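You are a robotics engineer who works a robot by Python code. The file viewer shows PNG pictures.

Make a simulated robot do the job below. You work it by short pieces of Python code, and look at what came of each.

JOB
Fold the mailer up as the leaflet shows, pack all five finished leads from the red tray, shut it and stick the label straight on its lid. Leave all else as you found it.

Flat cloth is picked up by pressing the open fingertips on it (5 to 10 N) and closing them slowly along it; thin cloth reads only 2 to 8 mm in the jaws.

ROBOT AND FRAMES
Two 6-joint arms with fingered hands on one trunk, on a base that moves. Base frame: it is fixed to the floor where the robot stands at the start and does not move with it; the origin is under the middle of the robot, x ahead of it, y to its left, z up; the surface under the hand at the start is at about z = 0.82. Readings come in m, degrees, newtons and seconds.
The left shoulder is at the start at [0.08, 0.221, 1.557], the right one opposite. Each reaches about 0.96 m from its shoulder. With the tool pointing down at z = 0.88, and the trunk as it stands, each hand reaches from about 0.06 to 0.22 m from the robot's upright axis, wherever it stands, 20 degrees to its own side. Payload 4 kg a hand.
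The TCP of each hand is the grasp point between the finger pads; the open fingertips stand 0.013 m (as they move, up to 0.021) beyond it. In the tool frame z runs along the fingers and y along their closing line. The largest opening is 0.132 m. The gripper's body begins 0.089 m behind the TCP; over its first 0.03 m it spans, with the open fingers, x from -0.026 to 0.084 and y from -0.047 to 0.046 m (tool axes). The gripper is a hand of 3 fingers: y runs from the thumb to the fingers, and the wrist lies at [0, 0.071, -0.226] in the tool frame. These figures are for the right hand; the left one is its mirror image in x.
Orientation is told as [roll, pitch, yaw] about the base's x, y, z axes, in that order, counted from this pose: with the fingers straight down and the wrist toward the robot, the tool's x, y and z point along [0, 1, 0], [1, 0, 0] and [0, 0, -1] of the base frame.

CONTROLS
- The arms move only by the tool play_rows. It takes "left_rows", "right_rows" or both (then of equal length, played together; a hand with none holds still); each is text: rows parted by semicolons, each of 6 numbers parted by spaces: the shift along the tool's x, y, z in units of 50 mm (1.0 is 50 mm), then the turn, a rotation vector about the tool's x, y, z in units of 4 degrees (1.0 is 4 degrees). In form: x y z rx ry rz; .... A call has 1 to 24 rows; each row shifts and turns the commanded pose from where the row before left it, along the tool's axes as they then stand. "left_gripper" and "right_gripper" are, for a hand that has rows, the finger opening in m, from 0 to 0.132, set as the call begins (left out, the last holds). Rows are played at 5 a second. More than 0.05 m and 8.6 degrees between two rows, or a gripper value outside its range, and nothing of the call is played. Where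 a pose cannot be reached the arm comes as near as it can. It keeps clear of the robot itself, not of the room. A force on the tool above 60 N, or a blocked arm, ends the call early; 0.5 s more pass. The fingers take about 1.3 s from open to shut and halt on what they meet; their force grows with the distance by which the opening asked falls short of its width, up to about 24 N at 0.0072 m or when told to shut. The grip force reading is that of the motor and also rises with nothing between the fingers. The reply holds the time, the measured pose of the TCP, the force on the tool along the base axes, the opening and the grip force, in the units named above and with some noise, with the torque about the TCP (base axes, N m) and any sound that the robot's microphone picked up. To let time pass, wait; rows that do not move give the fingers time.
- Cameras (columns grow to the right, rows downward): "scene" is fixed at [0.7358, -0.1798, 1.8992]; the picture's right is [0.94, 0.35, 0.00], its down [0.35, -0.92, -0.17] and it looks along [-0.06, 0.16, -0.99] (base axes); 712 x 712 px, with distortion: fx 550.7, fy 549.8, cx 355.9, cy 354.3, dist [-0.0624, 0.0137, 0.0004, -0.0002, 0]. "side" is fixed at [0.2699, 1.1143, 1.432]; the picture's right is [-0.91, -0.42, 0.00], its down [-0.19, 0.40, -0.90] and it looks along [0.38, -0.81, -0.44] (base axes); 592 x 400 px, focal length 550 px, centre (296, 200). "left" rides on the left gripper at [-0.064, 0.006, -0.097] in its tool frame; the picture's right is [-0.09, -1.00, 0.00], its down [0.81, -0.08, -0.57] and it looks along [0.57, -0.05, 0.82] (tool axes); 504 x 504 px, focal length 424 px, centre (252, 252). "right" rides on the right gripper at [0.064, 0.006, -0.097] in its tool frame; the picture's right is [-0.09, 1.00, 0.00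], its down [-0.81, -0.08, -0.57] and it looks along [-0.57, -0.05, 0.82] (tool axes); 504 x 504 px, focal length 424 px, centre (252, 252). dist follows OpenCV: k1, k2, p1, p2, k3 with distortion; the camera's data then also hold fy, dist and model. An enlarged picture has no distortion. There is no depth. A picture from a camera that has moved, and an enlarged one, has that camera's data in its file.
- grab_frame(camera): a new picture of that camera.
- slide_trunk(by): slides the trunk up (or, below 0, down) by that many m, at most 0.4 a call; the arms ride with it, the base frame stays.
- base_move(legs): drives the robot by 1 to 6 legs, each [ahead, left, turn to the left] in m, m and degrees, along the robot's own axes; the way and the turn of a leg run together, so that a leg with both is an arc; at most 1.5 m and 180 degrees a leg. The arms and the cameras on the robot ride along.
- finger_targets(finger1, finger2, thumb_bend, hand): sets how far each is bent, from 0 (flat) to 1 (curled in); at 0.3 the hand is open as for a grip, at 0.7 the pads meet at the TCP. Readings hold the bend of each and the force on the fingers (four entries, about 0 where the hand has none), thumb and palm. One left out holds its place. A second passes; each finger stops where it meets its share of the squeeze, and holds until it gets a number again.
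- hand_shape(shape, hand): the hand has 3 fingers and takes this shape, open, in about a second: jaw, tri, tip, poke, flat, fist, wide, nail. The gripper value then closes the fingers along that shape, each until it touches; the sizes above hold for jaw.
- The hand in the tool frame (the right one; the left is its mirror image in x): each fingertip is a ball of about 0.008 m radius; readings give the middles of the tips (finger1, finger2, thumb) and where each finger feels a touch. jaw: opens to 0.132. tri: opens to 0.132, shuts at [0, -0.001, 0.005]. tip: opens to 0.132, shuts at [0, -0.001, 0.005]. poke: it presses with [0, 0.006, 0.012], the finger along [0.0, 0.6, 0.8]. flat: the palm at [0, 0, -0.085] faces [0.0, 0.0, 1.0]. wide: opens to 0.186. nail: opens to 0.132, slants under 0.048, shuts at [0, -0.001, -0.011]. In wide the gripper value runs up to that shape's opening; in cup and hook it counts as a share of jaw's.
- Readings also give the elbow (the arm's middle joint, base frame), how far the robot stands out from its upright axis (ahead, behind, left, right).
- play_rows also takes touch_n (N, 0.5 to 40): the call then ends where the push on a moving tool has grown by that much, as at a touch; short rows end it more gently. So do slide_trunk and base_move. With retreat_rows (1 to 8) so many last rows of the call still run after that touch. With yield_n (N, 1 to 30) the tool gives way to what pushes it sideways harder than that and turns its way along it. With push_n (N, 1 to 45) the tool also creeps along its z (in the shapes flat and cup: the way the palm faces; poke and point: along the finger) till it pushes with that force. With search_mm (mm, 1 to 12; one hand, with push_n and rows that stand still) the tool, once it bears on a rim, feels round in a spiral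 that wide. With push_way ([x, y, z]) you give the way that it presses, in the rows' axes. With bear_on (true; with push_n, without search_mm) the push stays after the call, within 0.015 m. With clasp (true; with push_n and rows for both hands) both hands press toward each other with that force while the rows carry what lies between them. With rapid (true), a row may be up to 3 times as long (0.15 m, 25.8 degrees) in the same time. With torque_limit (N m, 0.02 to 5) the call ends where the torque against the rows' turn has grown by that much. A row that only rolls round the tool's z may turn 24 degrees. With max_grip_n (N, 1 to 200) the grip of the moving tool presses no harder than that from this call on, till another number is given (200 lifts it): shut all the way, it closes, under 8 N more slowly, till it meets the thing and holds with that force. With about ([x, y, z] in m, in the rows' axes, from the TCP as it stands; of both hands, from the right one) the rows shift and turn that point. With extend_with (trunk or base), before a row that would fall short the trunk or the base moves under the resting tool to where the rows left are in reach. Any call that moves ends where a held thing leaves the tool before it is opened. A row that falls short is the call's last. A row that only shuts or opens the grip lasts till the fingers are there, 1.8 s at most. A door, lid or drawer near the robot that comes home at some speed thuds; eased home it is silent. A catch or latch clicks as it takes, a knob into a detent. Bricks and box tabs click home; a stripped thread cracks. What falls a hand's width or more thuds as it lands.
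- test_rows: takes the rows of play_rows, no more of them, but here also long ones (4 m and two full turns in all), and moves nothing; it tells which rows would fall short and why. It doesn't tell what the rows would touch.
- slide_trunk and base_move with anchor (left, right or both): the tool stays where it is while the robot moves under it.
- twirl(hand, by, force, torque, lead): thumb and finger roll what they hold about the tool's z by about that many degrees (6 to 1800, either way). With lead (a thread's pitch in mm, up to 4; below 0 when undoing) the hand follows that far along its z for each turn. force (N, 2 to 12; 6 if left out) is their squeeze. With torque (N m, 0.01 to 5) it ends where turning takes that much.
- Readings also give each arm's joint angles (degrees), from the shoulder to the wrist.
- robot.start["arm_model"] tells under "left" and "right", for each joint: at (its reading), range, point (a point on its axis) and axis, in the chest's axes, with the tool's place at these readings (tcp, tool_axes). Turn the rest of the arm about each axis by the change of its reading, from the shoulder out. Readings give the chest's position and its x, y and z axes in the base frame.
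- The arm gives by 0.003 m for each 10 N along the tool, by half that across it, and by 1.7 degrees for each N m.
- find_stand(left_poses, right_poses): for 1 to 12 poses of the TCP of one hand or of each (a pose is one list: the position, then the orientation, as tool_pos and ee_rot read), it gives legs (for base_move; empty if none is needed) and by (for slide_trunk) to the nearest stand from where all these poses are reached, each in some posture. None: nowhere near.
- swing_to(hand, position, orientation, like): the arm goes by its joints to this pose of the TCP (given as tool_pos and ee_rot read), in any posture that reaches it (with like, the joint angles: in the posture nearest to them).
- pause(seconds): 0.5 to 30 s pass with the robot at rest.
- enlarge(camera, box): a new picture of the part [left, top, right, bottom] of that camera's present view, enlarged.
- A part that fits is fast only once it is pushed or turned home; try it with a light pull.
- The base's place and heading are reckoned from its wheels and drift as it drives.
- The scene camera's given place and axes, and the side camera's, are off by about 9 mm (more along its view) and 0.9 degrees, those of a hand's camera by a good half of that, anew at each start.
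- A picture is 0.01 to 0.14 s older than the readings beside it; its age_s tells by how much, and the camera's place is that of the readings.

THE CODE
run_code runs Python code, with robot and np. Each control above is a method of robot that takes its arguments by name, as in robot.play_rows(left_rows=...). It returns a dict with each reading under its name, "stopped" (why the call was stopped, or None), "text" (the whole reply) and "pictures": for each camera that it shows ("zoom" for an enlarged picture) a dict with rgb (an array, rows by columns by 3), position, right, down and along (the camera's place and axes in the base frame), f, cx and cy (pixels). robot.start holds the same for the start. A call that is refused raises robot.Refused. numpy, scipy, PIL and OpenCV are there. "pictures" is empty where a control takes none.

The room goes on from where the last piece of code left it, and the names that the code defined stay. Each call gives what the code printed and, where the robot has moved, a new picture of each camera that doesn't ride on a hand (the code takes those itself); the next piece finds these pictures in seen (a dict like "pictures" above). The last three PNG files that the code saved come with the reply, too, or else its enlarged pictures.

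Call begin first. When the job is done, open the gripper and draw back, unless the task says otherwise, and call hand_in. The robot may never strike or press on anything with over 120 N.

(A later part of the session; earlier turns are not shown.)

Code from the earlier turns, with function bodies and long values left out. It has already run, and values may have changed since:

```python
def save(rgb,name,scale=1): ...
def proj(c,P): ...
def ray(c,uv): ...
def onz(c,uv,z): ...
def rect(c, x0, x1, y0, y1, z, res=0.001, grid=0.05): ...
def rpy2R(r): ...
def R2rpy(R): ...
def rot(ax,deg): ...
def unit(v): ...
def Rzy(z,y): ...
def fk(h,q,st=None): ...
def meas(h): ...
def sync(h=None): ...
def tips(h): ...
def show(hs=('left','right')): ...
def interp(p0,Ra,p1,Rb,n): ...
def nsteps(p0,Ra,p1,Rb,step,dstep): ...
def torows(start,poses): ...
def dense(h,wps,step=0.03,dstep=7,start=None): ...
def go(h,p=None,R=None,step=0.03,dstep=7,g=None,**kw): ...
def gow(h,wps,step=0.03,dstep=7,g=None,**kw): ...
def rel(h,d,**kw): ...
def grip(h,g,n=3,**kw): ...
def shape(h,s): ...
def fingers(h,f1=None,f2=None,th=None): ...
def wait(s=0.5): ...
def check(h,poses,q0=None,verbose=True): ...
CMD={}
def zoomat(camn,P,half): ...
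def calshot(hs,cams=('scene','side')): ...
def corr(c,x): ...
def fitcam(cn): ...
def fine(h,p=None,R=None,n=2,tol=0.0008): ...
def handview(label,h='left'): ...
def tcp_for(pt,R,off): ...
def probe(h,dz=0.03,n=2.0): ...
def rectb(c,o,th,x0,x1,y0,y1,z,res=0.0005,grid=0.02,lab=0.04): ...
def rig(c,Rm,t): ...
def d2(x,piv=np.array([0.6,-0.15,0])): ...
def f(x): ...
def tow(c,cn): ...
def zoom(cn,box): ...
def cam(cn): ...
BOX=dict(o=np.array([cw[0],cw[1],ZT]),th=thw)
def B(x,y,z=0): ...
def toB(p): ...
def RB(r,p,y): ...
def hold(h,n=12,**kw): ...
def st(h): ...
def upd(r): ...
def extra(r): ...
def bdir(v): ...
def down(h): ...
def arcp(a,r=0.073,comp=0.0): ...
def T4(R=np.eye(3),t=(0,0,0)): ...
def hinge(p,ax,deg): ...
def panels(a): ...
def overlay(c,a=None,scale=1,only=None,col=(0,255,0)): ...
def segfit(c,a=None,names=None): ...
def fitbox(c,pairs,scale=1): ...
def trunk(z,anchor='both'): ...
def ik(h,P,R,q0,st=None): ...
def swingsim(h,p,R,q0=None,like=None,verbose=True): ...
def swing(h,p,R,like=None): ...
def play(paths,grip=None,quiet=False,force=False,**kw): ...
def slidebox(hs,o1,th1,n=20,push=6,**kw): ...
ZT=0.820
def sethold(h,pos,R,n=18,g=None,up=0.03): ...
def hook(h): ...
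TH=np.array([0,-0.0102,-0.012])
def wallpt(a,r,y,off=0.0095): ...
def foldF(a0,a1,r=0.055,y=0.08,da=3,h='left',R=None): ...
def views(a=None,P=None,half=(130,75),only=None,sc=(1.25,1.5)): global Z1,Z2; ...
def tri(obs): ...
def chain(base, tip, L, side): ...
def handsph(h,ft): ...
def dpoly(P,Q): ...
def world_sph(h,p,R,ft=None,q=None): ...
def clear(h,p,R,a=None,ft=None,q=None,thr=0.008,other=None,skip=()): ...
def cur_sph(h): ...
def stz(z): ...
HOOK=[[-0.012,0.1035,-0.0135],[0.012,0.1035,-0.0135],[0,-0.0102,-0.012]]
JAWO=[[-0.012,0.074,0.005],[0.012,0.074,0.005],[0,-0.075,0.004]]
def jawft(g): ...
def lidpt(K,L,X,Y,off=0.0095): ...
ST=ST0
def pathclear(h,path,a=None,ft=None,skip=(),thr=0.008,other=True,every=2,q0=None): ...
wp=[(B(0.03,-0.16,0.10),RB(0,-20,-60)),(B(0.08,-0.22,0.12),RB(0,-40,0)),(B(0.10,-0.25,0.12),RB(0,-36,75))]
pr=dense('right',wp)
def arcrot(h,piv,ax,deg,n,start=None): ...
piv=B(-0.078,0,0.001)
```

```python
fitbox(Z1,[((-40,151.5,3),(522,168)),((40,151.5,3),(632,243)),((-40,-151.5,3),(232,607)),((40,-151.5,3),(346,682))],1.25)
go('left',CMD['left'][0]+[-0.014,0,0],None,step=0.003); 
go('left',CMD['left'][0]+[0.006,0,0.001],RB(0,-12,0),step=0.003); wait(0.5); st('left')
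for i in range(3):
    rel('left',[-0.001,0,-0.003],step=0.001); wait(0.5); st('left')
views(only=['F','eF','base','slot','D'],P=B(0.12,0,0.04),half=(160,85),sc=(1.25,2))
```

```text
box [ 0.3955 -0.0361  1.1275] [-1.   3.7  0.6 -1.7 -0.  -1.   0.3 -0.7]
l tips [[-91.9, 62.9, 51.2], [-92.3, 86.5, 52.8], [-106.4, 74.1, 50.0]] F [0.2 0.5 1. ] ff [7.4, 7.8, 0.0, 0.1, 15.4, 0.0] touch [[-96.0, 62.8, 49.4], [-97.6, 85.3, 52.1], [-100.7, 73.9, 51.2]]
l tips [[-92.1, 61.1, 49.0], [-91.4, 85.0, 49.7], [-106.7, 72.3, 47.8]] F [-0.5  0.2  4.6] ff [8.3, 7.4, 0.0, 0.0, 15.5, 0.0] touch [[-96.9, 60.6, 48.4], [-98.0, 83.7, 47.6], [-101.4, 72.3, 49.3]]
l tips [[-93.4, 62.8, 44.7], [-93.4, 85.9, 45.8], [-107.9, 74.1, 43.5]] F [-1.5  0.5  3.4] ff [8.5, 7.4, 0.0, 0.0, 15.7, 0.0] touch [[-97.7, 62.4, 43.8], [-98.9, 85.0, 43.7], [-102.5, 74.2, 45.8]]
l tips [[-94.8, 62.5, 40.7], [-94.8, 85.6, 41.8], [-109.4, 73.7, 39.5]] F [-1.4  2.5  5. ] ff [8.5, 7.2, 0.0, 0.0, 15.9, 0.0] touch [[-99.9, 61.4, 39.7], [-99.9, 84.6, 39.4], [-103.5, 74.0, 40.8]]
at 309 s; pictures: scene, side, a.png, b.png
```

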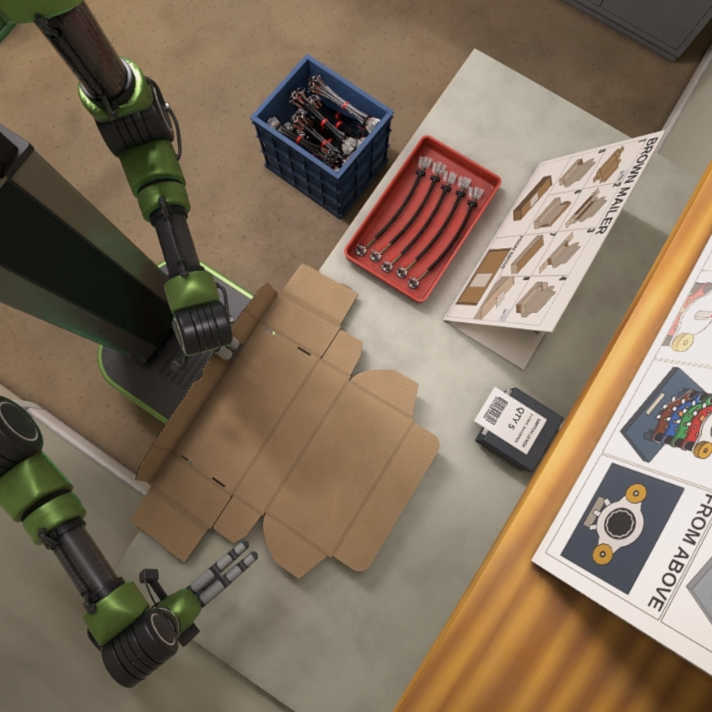

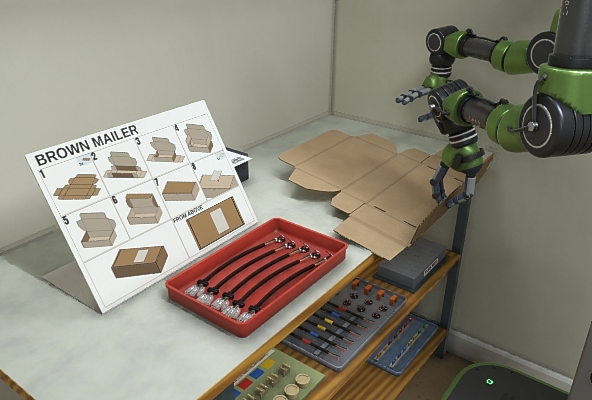

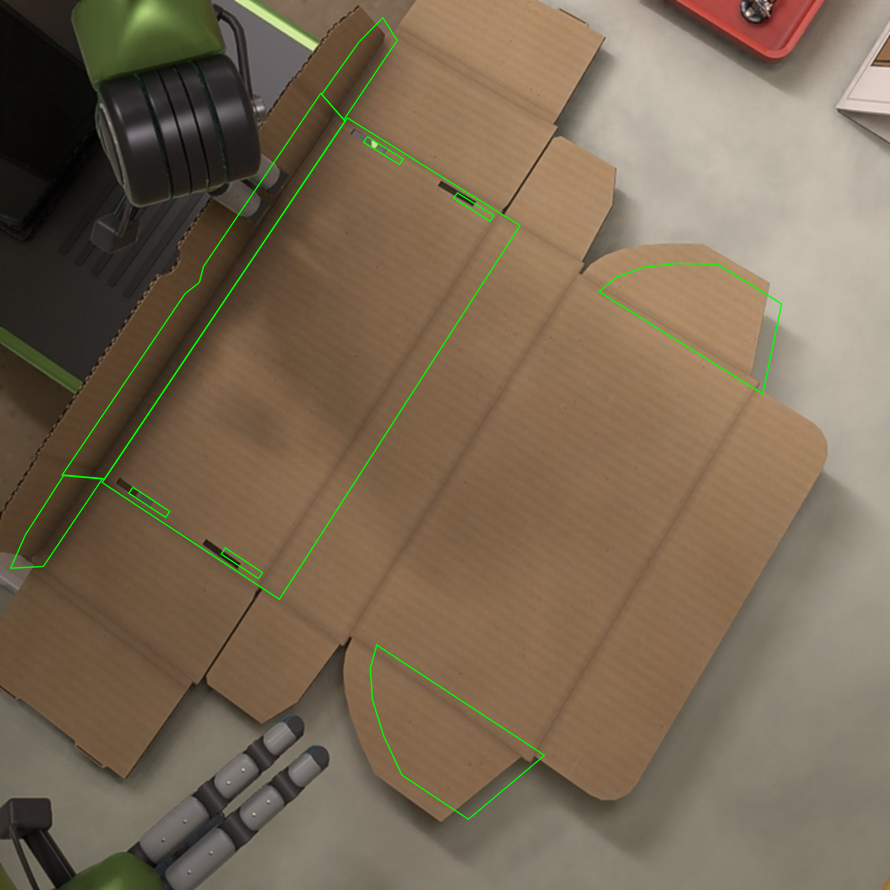

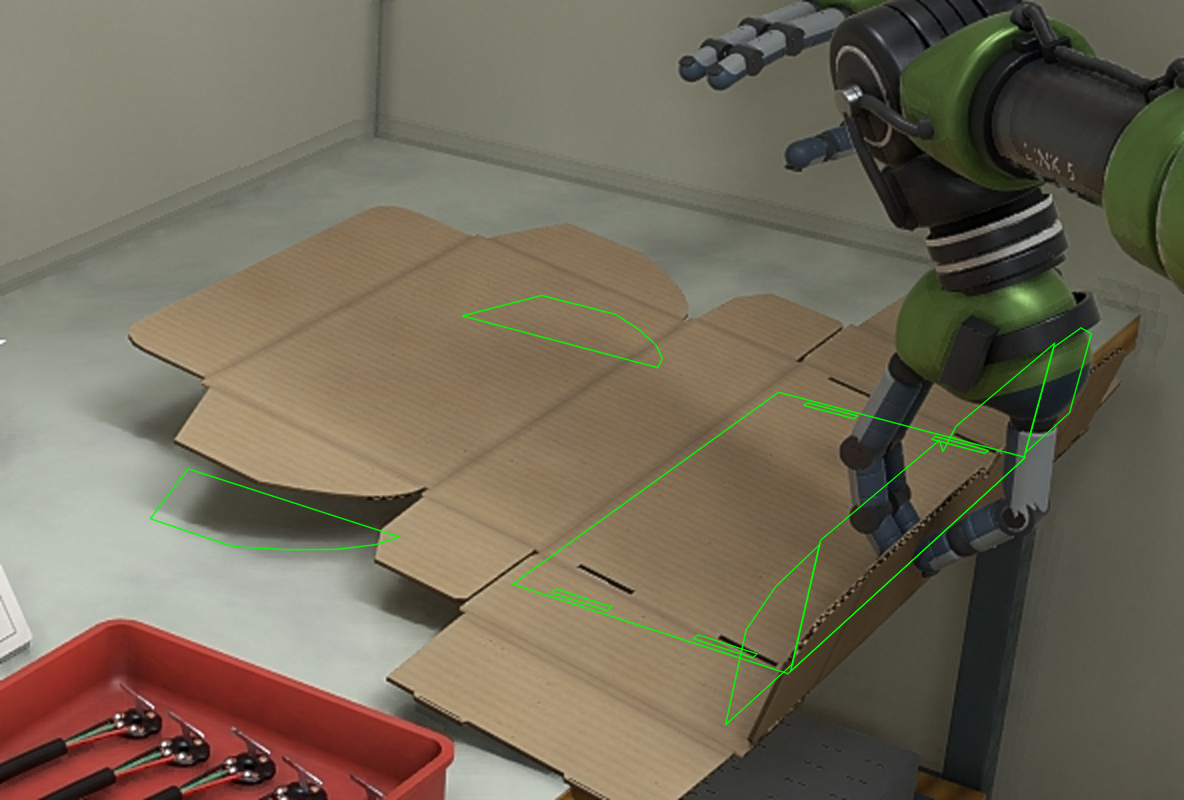

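```python
def px(uv,s): return (np.array(uv)+0.5)/s-0.5
c1=tri([(Z1,px((441,821),1.25)),(Z2,px((568,224),2))]); c2=tri([(Z1,px((376,773),1.25)),(Z2,px((643,254),2))]); c3=tri([(Z1,px((769,283),1.25)),(Z2,px((175,441),2))]); print(c1,c2,c3)
mid=(c1[0]+c2[0])/2
Rr=rot([0,-1,0],12)@rpy2R([0,-34,82])
pA=np.array([mid[0]-0.003,mid[1]-0.03,0.845]); pB=np.array([mid[0]+0.003,mid[1]+0.042,0.845])
pr=dense('right',[(tcp_for(pA+[0,-0.005,0.04],Rr,TH),Rr),(tcp_for(pA,Rr,TH),Rr),(tcp_for(pB,Rr,TH),Rr)],step=0.015)
pathclear('right',pr,a={'F':85,'K':12},skip=('Dr',))
for p in(pA,pB):
    N,P,r=world_sph('right',tcp_for(p,Rr,TH),Rr); print([(n,x.round(3)) for n,x in zip(N,P) if 'TIP' in n or n=='thdist'])
```

```text
(array([ 0.6526, -0.2402,  0.8758]), np.float64(0.00022000880622037027)) (array([ 0.599 , -0.2413,  0.8676]), np.float64(0.0007026959563399369)) (array([0.6443, 0.1799, 0.8728]), np.float64(0.00030747410479897675))
path right err 0 qmin [  3.  13.   0.  46.  -6. -91. -92.] qmax [ 17.  25.   0.  80.  -4. -59. -82.] {}
[('f0TIP', array([ 0.611, -0.177,  0.907])), ('f1TIP', array([ 0.634, -0.18 ,  0.913])), ('thdist', array([ 0.614, -0.325,  0.849])), ('thdist', array([ 0.616, -0.315,  0.848])), ('thdist', array([ 0.617, -0.305,  0.848])), ('thdist', array([ 0.619, -0.295,  0.847])), ('thdist', array([ 0.62 , -0.285,  0.846])), ('thTIP', array([ 0.622, -0.271,  0.845]))]
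[('f0TIP', array([ 0.617, -0.105,  0.907])), ('f1TIP', array([ 0.64 , -0.108,  0.913])), ('thdist', array([ 0.62 , -0.253,  0.849])), ('thdist', array([ 0.622, -0.243,  0.848])), ('thdist', array([ 0.623, -0.233,  0.848])), ('thdist', array([ 0.625, -0.223,  0.847])), ('thdist', array([ 0.626, -0.213,  0.846])), ('thTIP', array([ 0.628, -0.199,  0.845]))]
at 309 s; pictures: none, as the robot has not moved
```

```python
play({'right':pr}); fine('right'); st('right')
za=zoomat('side',B(0.12,0,0.04),85); hc=cam('right')
sync('left')
play({'left':dense('left',[(CMD['left'][0]+[0.003,0,0.010],None)],step=0.002),'right':dense('right',[(CMD['right'][0]+[0,0,0.008],None)],step=0.002)}); wait(0.5); st('left'); st('right')
Rr2=rot([0,-1,0],18)@rpy2R([0,-34,82])
play({'left':dense('left',[(CMD['left'][0]+[0.062,0,0.002],RB(0,-14,0))],step=0.062/14),'right':dense('right',[(tcp_for(pB+[0.052,0,0.012],Rr2,TH),Rr2)],step=0.054/14)}); wait(0.5); st('left'); st('right'); show()
BOX['o']=BOX['o']+[0.045,0,0]
views(only=['base','slot'],P=B(0.1,0,0.04),half=(160,85),sc=(1.5,2)); save(hc['rgb'],'c.png')
```

```text
r tips [[220.1, -72.6, 86.9], [243.4, -76.9, 92.8], [230.4, -167.1, 25.2]] F [-0.5  0.2 -0.4] ff [0.0, 0.0, 0.0, 0.0, 0.0, 0.0] touch None
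l tips [[-89.8, 63.4, 51.1], [-89.3, 86.4, 50.9], [-104.3, 74.6, 49.9]] F [-0.5 -0.1 -0.2] ff [8.5, 5.7, 0.0, 0.1, 14.7, 0.0] touch [[-95.1, 62.6, 50.1], [-95.6, 84.9, 50.0], [-99.1, 74.4, 50.8]]
r tips [[219.2, -74.4, 94.7], [242.5, -78.8, 100.7], [228.8, -169.8, 31.4]] F [ 0.6 -0.2  0.5] ff [0.0, 0.0, 0.1, 0.1, 0.7, 0.1] touch [None, None, [224.3, -192.2, 42.1]]
l tips [[-28.7, 62.1, 52.9], [-28.2, 85.1, 52.5], [-43.2, 73.3, 51.1]] F [-1.6  0.1 -0.6] ff [7.1, 6.5, 0.0, 0.1, 14.9, 0.0] touch [[-33.7, 61.9, 52.7], [-34.8, 85.3, 52.1], [-37.6, 73.3, 52.2]]
r tips [[263.0, -74.3, 96.6], [285.5, -78.7, 105.0], [279.0, -169.5, 34.3]] F [ 1.1 -1.  -0.4] ff [0.0, 0.0, 0.0, 0.0, 1.8, 0.1] touch [None, None, [267.8, -214.4, 45.9]]
left p [0.3597 0.0367 0.8766] rpy [-0.2, -13.8, 1.2] F [-1.65, 0.04, -0.6] gap 0.0011 gf 15.8 ff [7.1, 6.5, 0.0, 0.1, 14.9, 0.0] q [-31.7, -5.4, 0.0, 94.6, 14.9, -110.9, 35.5]
right p [ 0.6816 -0.1841  0.852 ] rpy [-21.5, -34.9, 94.2] F [1.14, -0.98, -0.4] gap 0.1002 gf 0.9 ff [0.0, 0.0, 0.0, 0.0, 1.8, 0.1] q [3.0, 29.5, 0.0, 39.5, -6.3, -51.8, -80.8]
at 322 s; pictures: scene, side, a.png, b.png, c.png
```

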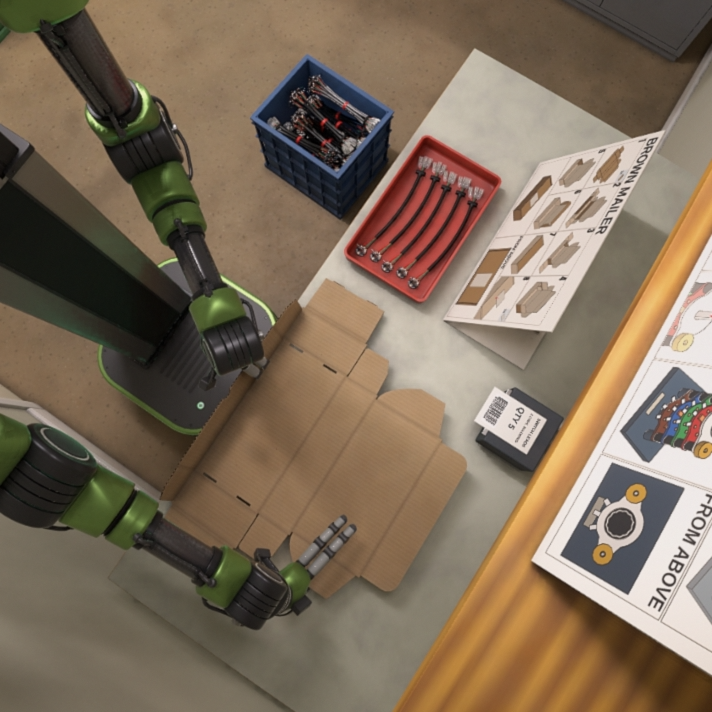

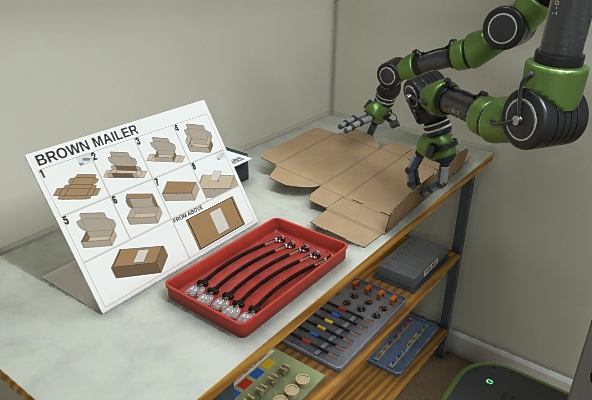

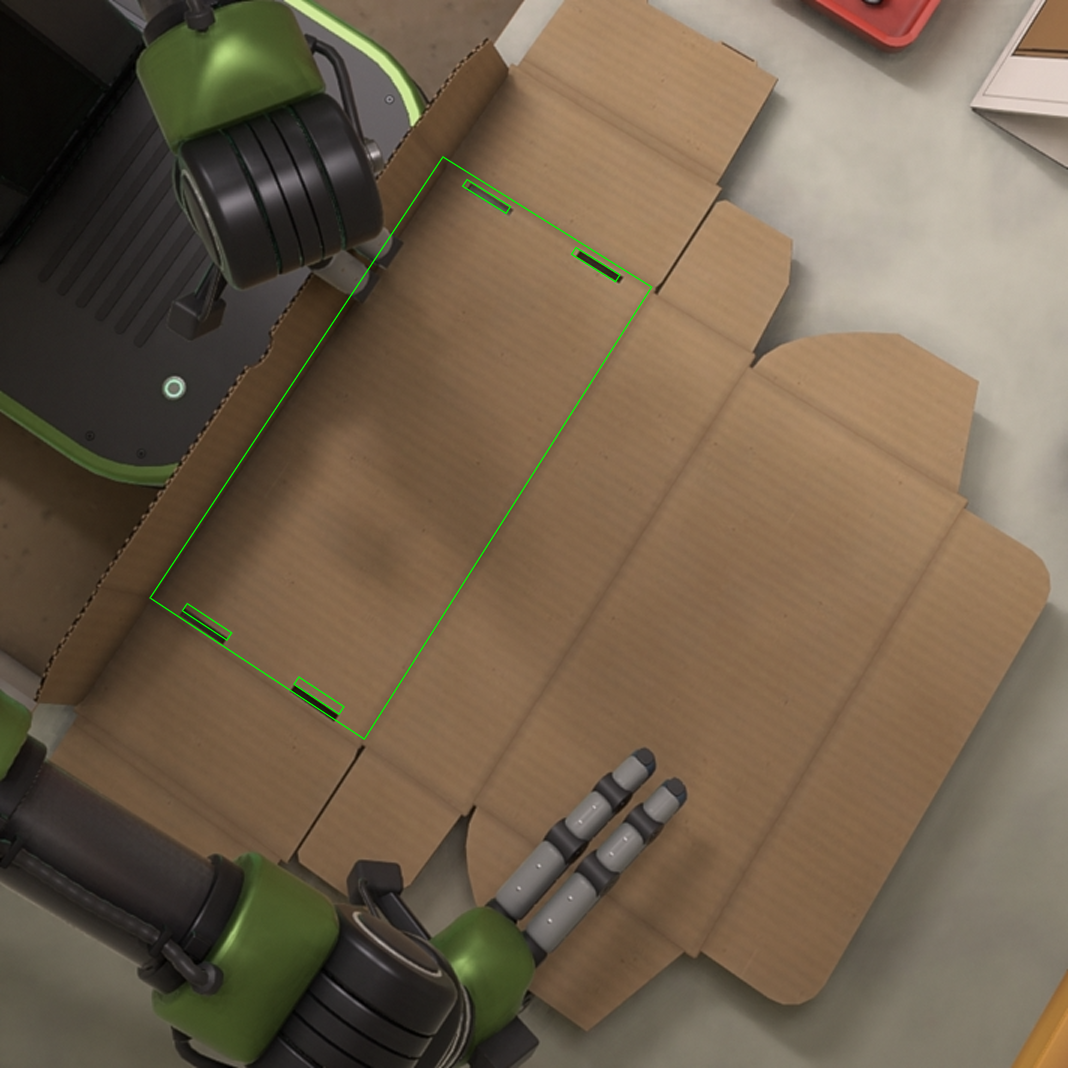

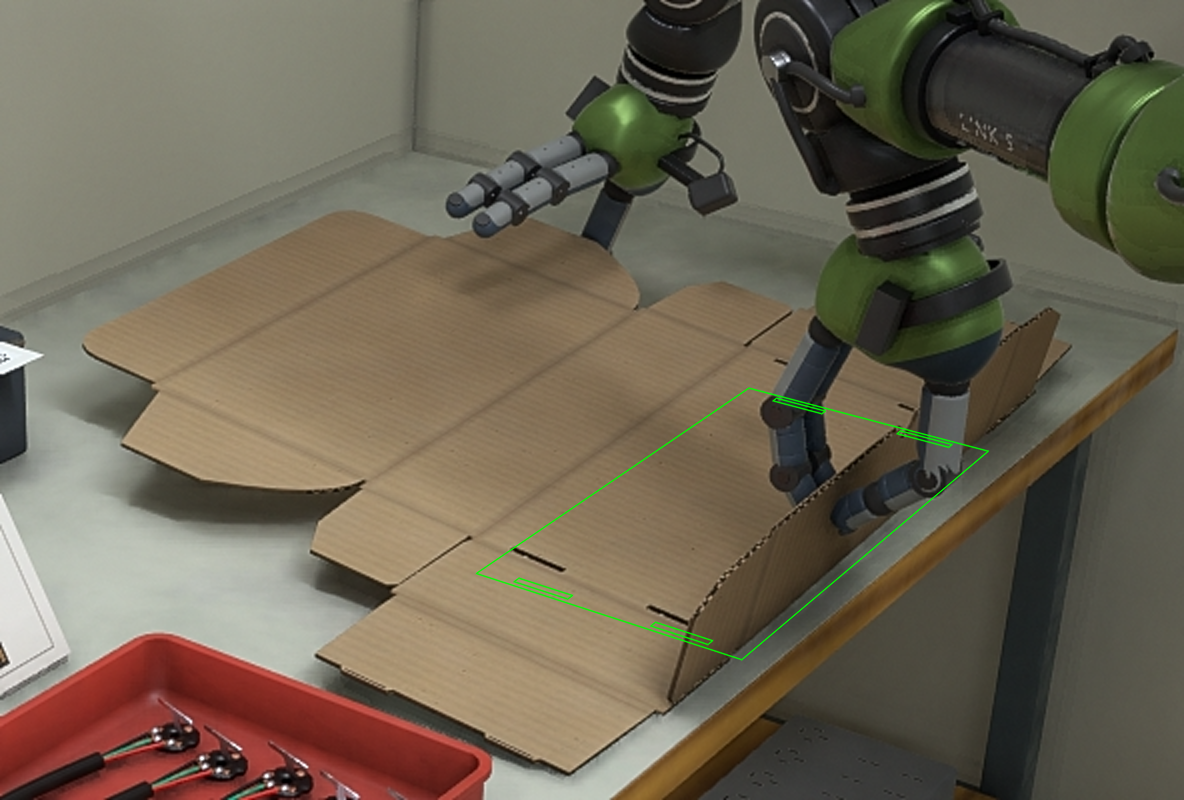

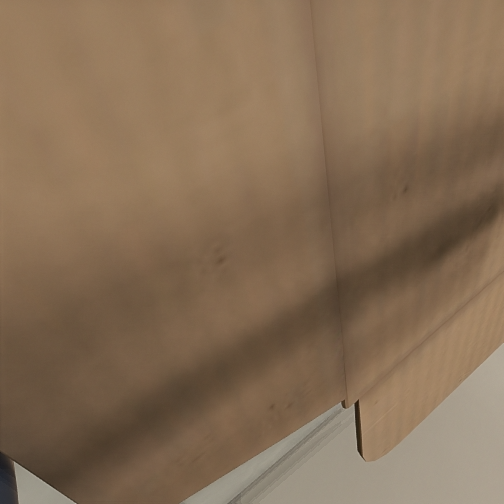

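```python
BOX['o']=np.array([0.444,-0.037,ZT]); BOX['th']=1.1
sync('left'); grip('left',0.035,5,max_grip_n=200)
wp=[(CMD['left'][0]+[-0.012,0,0.05],RB(0,-24,0))]
gow('left',wp); 
wp=[(B(-0.04,0.14,0.12),RB(0,-20,50)),(B(-0.03,0.14,0.115),RB(0,0,90))]
pl=dense('left',wp); pathclear('left',pl,ft=JAWO); play({'left':pl},grip={'left':0.132}); wait(0.5)
go('left',B(-0.028,0.14,0.04)); fine('left')
rel('left',[0,0,-0.03],step=0.002,touch_n=8,quiet=True); st('left')
play({'left':[CMD['left']]*6},push_n=32,bear_on=True); st('left'); st('right')
views({'F':85,'K':10},P=B(0.1,0,0.04),half=(160,85),sc=(1.5,2))
```

```text
path left err 0 qmin [ -35.  -12.    0.  104.   12. -109.   45.] qmax [ -8.  -6.   0. 109.  39. -90. 101.] {}
l tips [[-15.1, 214.8, 10.4], [-38.9, 213.0, 11.2], [-26.7, 64.2, 13.1]] F [-1.6  0.3  3.6] ff [1.4, 0.1, 0.0, 0.0, 2.6, 0.1] touch [[-15.5, 214.4, 4.0], None, [-26.9, 64.0, 5.9]]
l tips [[-14.1, 214.0, 7.9], [-37.7, 213.3, 7.9], [-25.1, 62.9, 9.4]] F [-4.6  0.2 31.9] ff [7.9, 9.9, 0.0, 0.1, 14.3, 0.0] touch [[-15.1, 215.0, 3.9], [-38.6, 216.1, 3.8], [-26.0, 62.9, 2.5]]
r tips [[213.0, -72.5, 96.9], [235.5, -77.0, 105.4], [229.9, -167.8, 33.5]] F [-0.3  0.  -2.1] ff [0.1, 0.1, 0.1, 0.1, 2.0, 0.0] touch [None, None, [223.7, -188.0, 44.3]]
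at 336 s; pictures: scene, side, a.png, b.png
```

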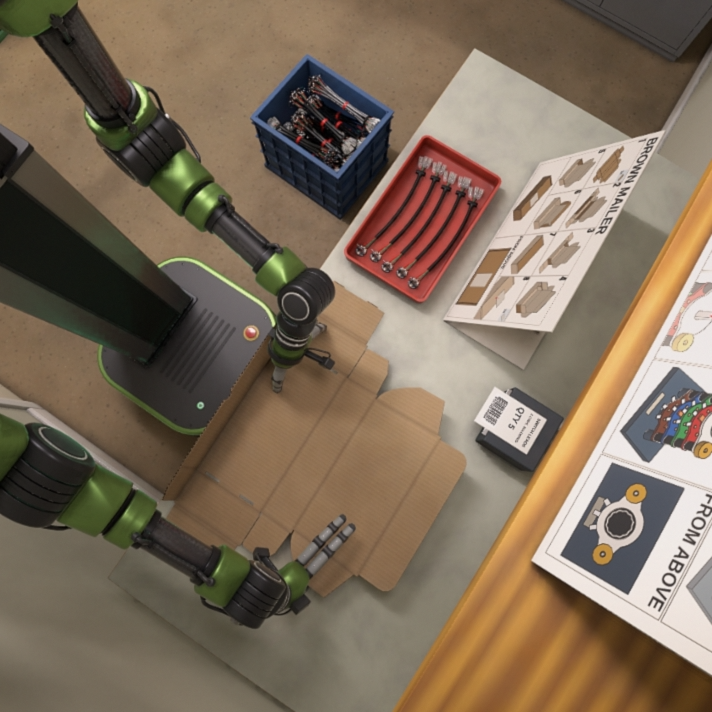

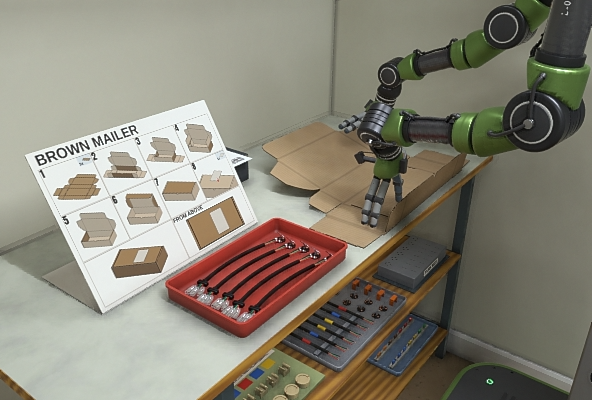

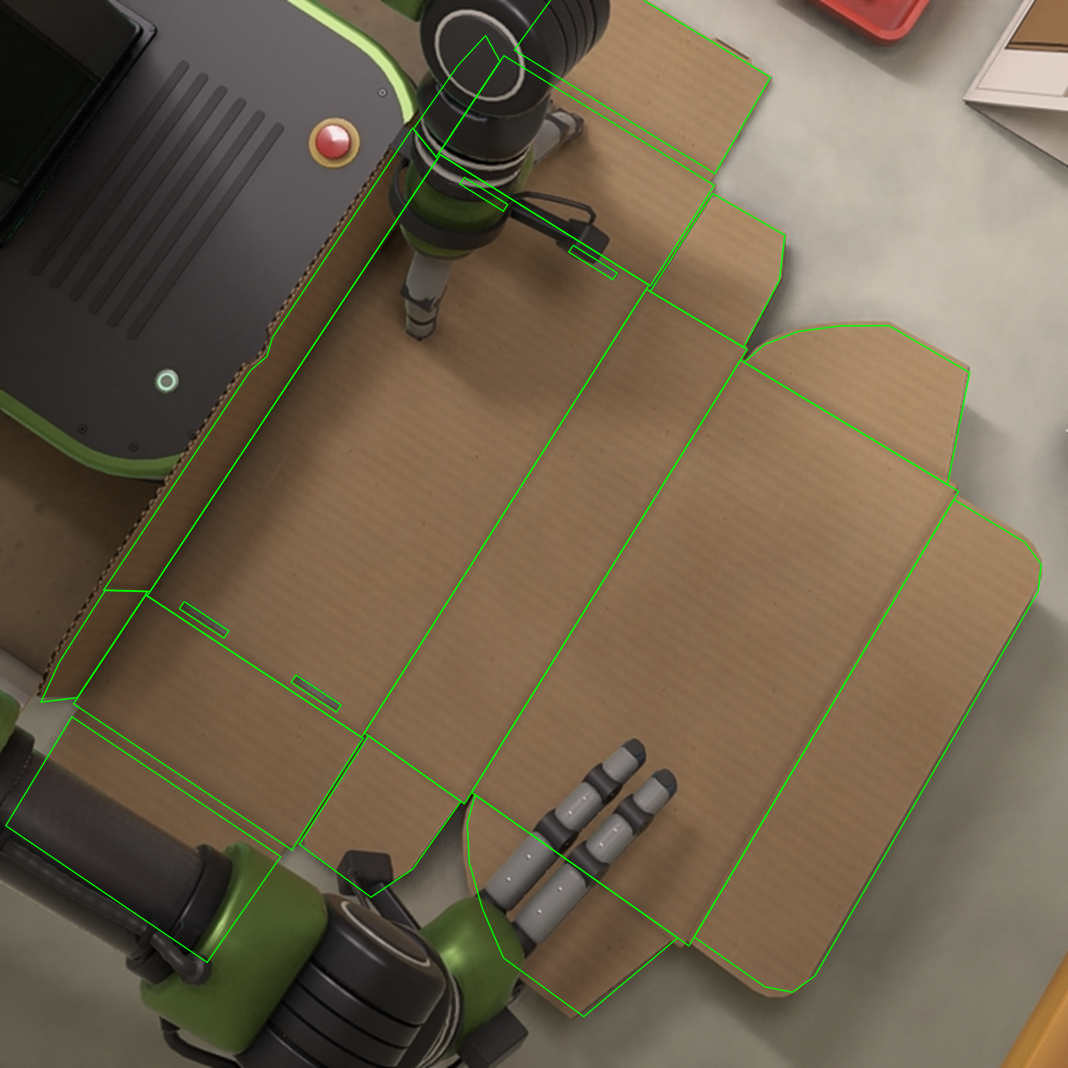

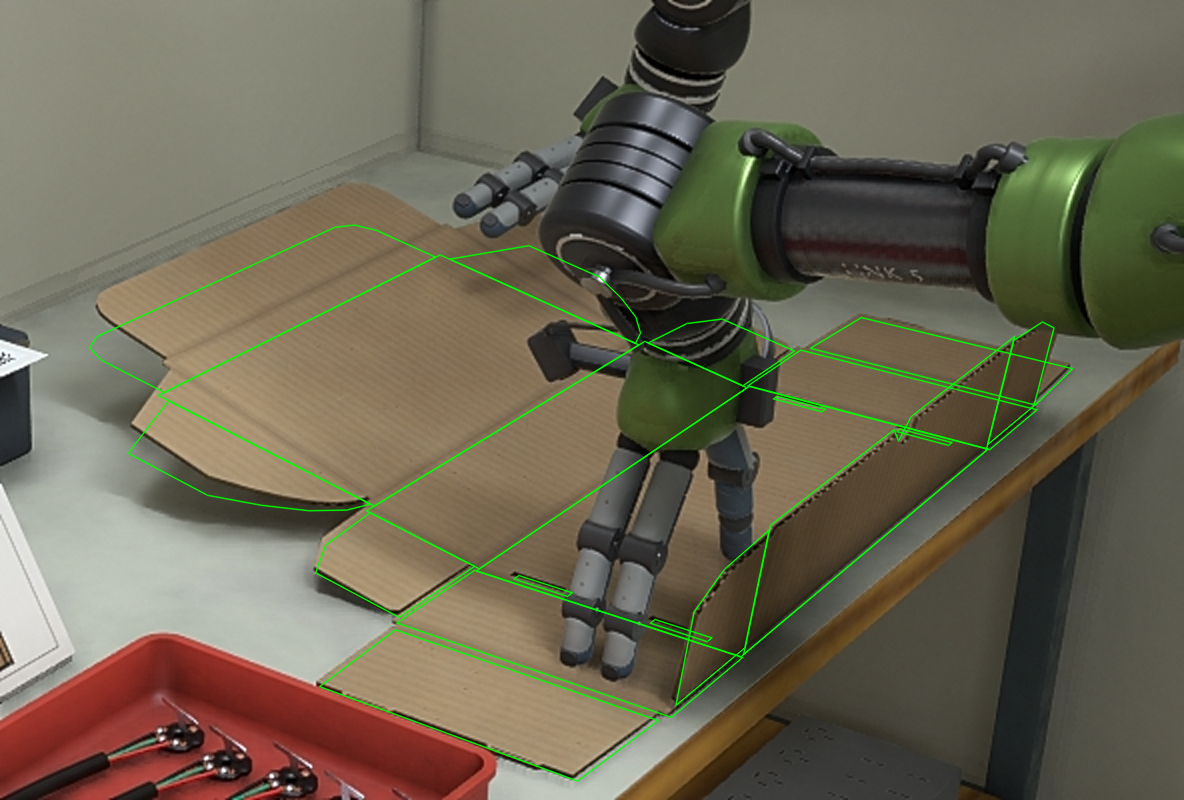

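```python
def lidpose(K,L,X=0.238,Y=-0.167,hr=None,off=0.0095):
    hr=min(K+L+3,78) if hr is None else hr
    R=rot(bdir([0,-1,0]),hr)@RB(0,-37,80); return tcp_for(lidpt(K,L,X,Y,off),R,TH),R
q=ST['right_joint angles']; oth=cur_sph('left')
for K,L in((12,6),(30,16),(50,16),(70,15),(90,15),(100,15)):
    p,R=lidpose(K,L); q,e=ik('right',p,R,q); a={'F':85,'K':K,'L':L}
    print(K,q.round(),round(e),clear('right',p,R,a,HOOK,q,other=oth,skip=('Dr',)),'| L',clear('left',*meas('left'),a,None,ST['left_joint angles'],skip=('base','table','Sl'),thr=0.02))
def lidgo(a,b,**kw):
    n=int(np.ceil(abs(b[0]+b[1]-a[0]-a[1])/3))
    play({'right':[lidpose(*(np.array(a)+(np.array(b)-np.array(a))*s),**kw) for s in np.arange(1,n+1)/n]+[lidpose(*b,**kw)]*3})
    print(b,'F',ST['right_mean force'],end=' '); st('right')
sync('right'); go('right',*lidpose(12,6),step=0.005,dstep=2)
lidgo((12,6),(30,16)); lidgo((30,16),(50,16))
views({'F':85,'K':50,'L':16},P=B(0.1,0,0.08),half=(160,95),sc=(1.5,2))
```

```text
12 [  4.  31.   0.  35.  -1. -45. -84.] 0 {} | L {'f0TIP/Il': 16, 'f1TIP/Il': 16}
30 [  6.   7.   0.  69.   5. -28. -89.] 0 {} | L {'f0TIP/Il': 16, 'f1TIP/Il': 16}
50 [   7.   -3.    0.   76.   45.   -7. -128.] 0 {} | L {'f0TIP/Il': 16, 'f1TIP/Il': 16}
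70 [   9.  -12.    0.   86.   89.   -7. -172.] 12 {} | L {'f0TIP/Il': 16, 'f1TIP/Il': 16}
90 [  12.  -20.    0.   93.   88.   -9. -172.] 13 {} | L {'cam/L': 5, 'cam/Dl': 5, 'f0TIP/Il': 16, 'f1TIP/Il': 16}
100 [  13.  -23.    0.   96.   88.  -11. -172.] 18 {} | L {'cam/L': -15, 'flange/L': 2, 'wrist/L': 11, 'flange/T': 5, 'wrist/T': 6, 'cam/Dl': -13, 'flange/Dl': -4, 'wrist/Dl': 3, 'f0TIP/Il': 16, 'f1TIP/Il': 16}
(30, 16) F [1.66, -0.42, -2.1] r tips [[159.3, -76.2, 144.9], [174.2, -81.0, 163.7], [210.5, -168.2, 95.4]] F [ 1.5 -1.4 -1.1] ff [0.1, 0.0, 0.0, 0.1, 2.3, 0.1] touch [None, None, [205.4, -166.9, 100.8]]
(50, 16) F [1.91, 0.11, -1.51] r tips [[104.0, -77.5, 164.8], [111.5, -82.3, 187.5], [169.0, -169.7, 136.1]] F [ 1.8 -0.9 -1.5] ff [0.0, 0.0, 0.0, 0.0, 2.4, 0.1] touch [None, None, [161.8, -168.7, 138.9]]
at 343 s; pictures: scene, side, a.png, b.png
```

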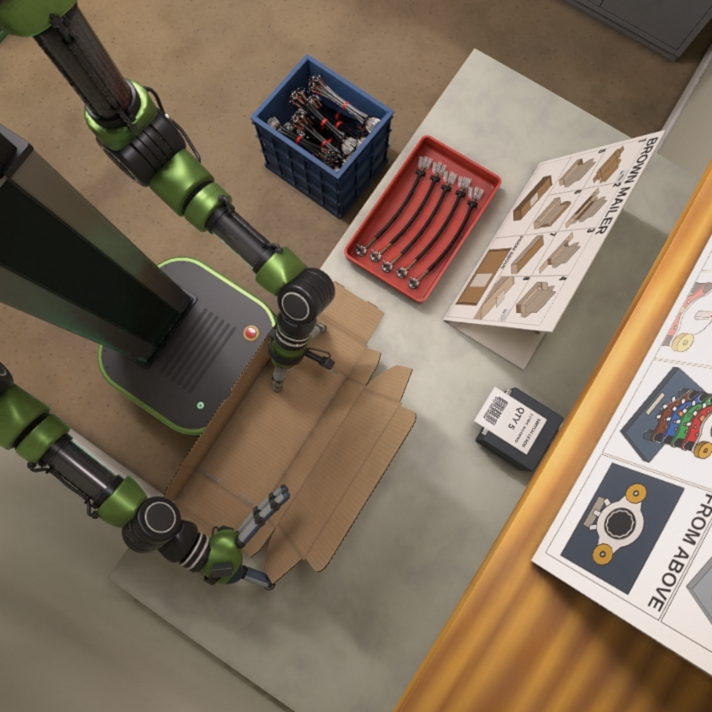

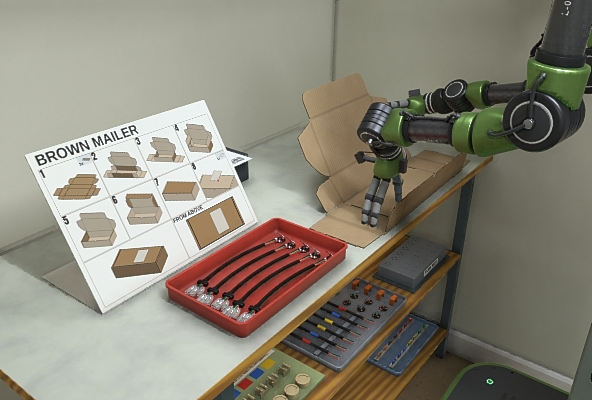

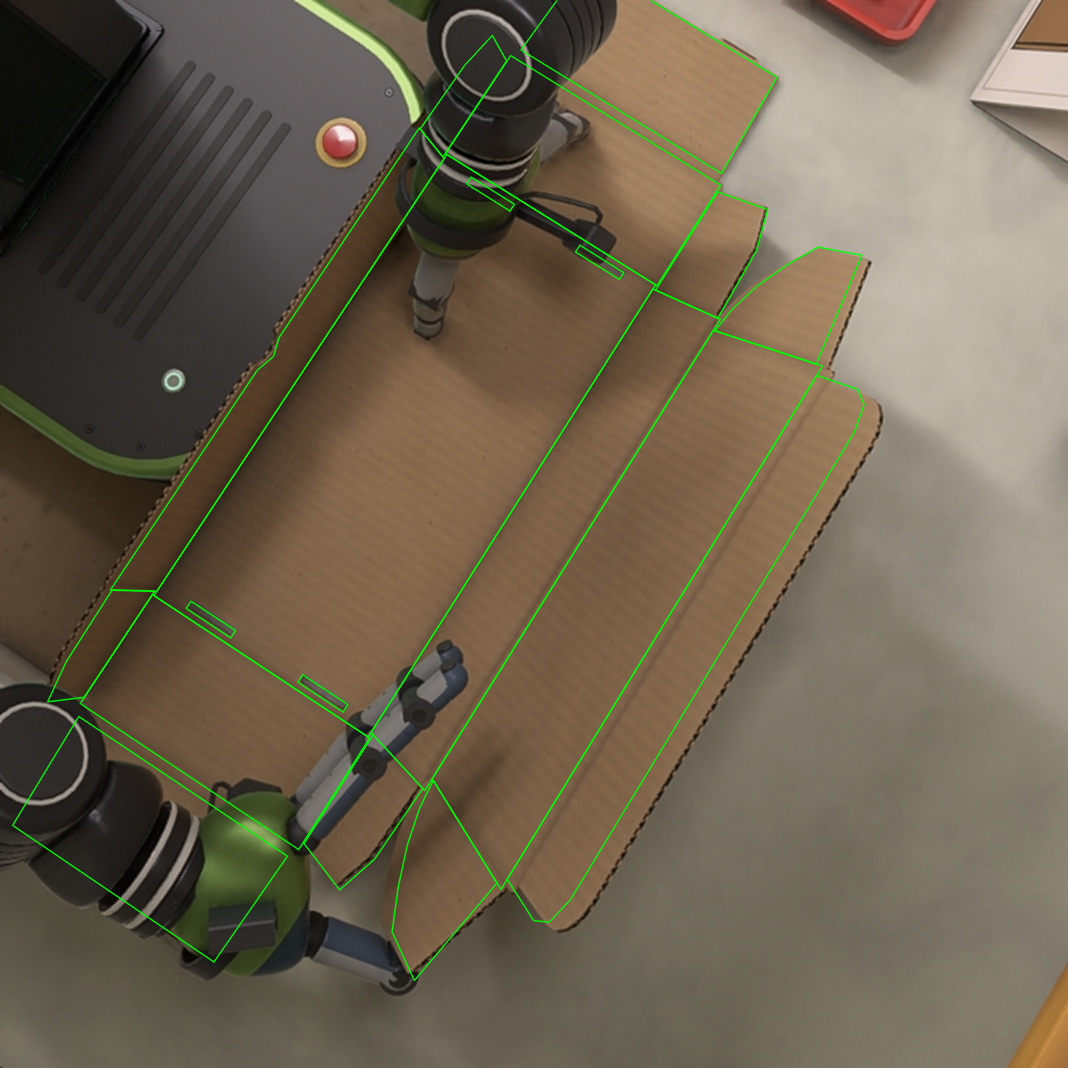

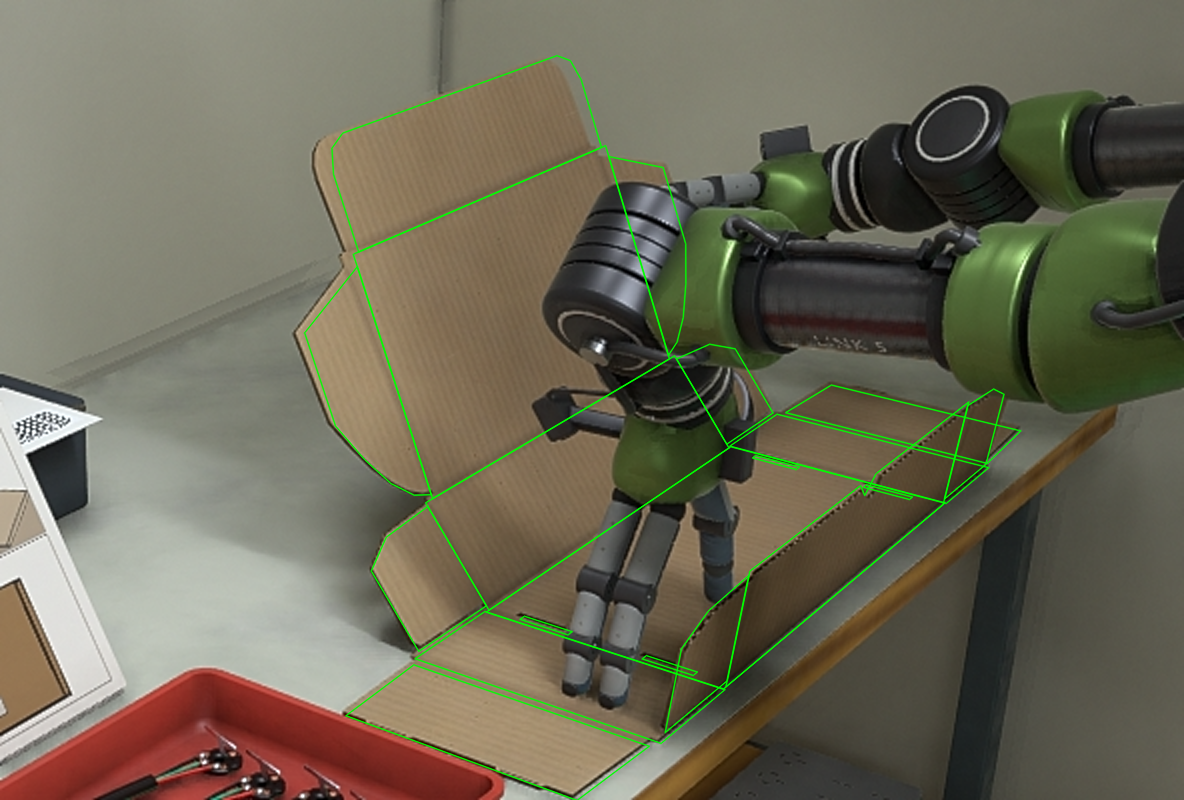

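```python
def lidpose(K,L,X=0.238,Y=-0.167,hr=None,off=0.0095,pit=-37,yaw=80):
    hr=min(K+L+3,78) if hr is None else hr
    R=rot(bdir([0,-1,0]),hr)@RB(0,pit,yaw); return tcp_for(lidpt(K,L,X,Y,off),R,TH),R
show('right')
for pit,yaw,hrs in((-22,90,(55,62,66,68,68)),(-20,90,(60,70,78,80,80))):
  q=ST['right_joint angles']; print(pit,yaw)
  for (K,L),hr in zip(((50,13),(70,13),(90,13),(105,13),(122,13)),hrs):
    p,R=lidpose(K,L,hr=hr,pit=pit,yaw=yaw); q,e=ik('right',p,R,q); a={'F':85,'K':K,'L':L,'Dr':8}
    print(K,q.round(),round(e),clear('right',p,R,a,HOOK,q,other=oth,skip=()))
```

```text
right p [ 0.6177 -0.1867  0.9582] rpy [-78.5, -20.2, 124.3] F [1.82, -0.83, -1.5] gap 0.1012 gf 1.1 ff [0.0, 0.0, 0.0, 0.0, 2.4, 0.1] q [7.5, -3.7, 0.0, 77.5, 44.6, -7.3, -127.6]
-22 90
50 [ -2.  -2.   0.  86. -35. -34. -59.] 0 {'thprox/Dr': -4, 'thdist/Dr': -5, 'thTIP/Dr': 3}
70 [ -2. -12.   0.  96. -43. -29. -50.] 0 {'thprox/Dr': -4, 'thdist/Dr': -5, 'thTIP/Dr': 3}
90 [ -3. -21.   0. 101. -55. -24. -37.] 0 {'thprox/Dr': -4, 'thdist/Dr': -4, 'thTIP/Dr': 2}
105 [ -3. -27.   0. 102. -69. -21. -21.] 0 {'f0dist/L': 5, 'f0TIP/L': 1, 'thprox/Dr': -6, 'thdist/Dr': -2, 'thTIP/Dr': 2}
122 [ -4. -31.   0. 101. -85. -21.  -4.] 0 {'f0prox/L': 1, 'f0mid/L': -7, 'f0dist/L': -9, 'f0TIP/L': -7, 'f0prox/T': -3, 'f0mid/T': -6, 'f0dist/T': -3, 'f0TIP/T': 8, 'thprox/Dr': -5, 'thdist/Dr': 1, 'thTIP/Dr': 2}
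-20 90
50 [ -4.  -3.   0.  84. -48. -30. -45.] 0 {'thprox/Dr': -5, 'thdist/Dr': -7, 'thTIP/Dr': 3}
70 [ -4. -13.   0.  91. -70. -24. -21.] 0 {'thprox/Dr': -5, 'thdist/Dr': -7, 'thTIP/Dr': 3}
90 [  -5.  -21.    0.   93. -102.  -24.   14.] 0 {'thprox/Dr': -5, 'thdist/Dr': -6, 'thTIP/Dr': 2}
105 [  -6.  -26.    0.   93. -114.  -27.   28.] 0 {'f0TIP/L': 6, 'thprox/Dr': -4, 'thdist/Dr': -5, 'thTIP/Dr': 2}
122 [  -8.  -29.    0.   91. -122.  -32.   37.] 0 {'f0mid/L': 2, 'f0dist/L': -1, 'f0TIP/L': -5, 'f0mid/T': 7, 'f0dist/T': 7, 'thprox/Dr': -7, 'thdist/Dr': -2, 'thTIP/Dr': 2}
at 343 s; pictures: none, as the robot has not moved
```

```python
def lp(K,L=13,X=0.238):
    hr=np.interp(K,[30,50,70,90,105,122],[45,55,64,72,78,80]); return lidpose(K,L,X=X,Y=-0.170,hr=hr,pit=-22,yaw=90,off=0.011)
def lidgo(K0,K1,L0=13,L1=13,X=0.238):
    n=int(np.ceil(abs(K1+L1-K0-L0)/3))
    play({'right':[lp(K0+(K1-K0)*s,L0+(L1-L0)*s,X) for s in np.arange(1,n+1)/n]+[lp(K1,L1,X)]*3})
    print(K1,'F',ST['right_mean force'],end=' '); st('right')
go('right',*lp(52),step=0.004,dstep=1.5); st('right')
lidgo(52,70); lidgo(70,87)
za=overlay(zoomat('side',B(0.05,0,0.1),95),{'F':85,'K':87,'L':13},1.5)
lidgo(87,55,13,0); lidgo(55,45,0,0)
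zb=overlay(zoomat('side',B(0.05,0,0.1),95),{'F':85,'K':53,'L':0},1.5)
save(np.vstack([za,zb]),'a.png')
```

```text
r tips [[126.8, -66.2, 150.6], [139.4, -66.6, 171.5], [170.0, -172.1, 136.2]] F [ 0.9 -0.4 -2. ] ff [0.0, 0.0, 0.0, 0.0, 2.0, 0.1] touch [None, None, [154.4, -202.3, 144.2]]
70 F [1.7, -1.08, -1.43] r tips [[79.0, -64.8, 166.4], [88.6, -65.1, 188.9], [124.4, -171.0, 156.9]] F [ 1.4 -1.7 -2. ] ff [0.0, 0.0, 0.0, 0.0, 2.4, 0.0] touch [None, None, [109.7, -191.8, 162.7]]
87 F [1.99, -0.57, 0.29] r tips [[31.4, -65.8, 166.3], [38.2, -66.1, 189.8], [76.8, -172.4, 162.8]] F [ 1.3 -0.4 -0.7] ff [0.0, 0.1, 0.0, 0.0, 1.8, 0.0] touch [None, None, [61.1, -193.2, 164.5]]
55 F [0.04, 0.4, 0.01] r tips [[136.4, -66.3, 140.0], [148.6, -66.5, 161.2], [180.2, -171.6, 127.7]] F [ 0.  -0.1  0.5] ff [0.0, 0.1, 0.0, 0.0, 0.2, 0.1] touch None
45 F [0.14, -0.11, -0.18] r tips [[158.4, -65.3, 125.7], [172.2, -65.5, 145.9], [201.3, -170.4, 109.5]] F [-0.6  0.2 -0.4] ff [0.1, 0.1, 0.0, 0.0, 0.3, 0.0] touch None
at 357 s; pictures: scene, side, a.png
```

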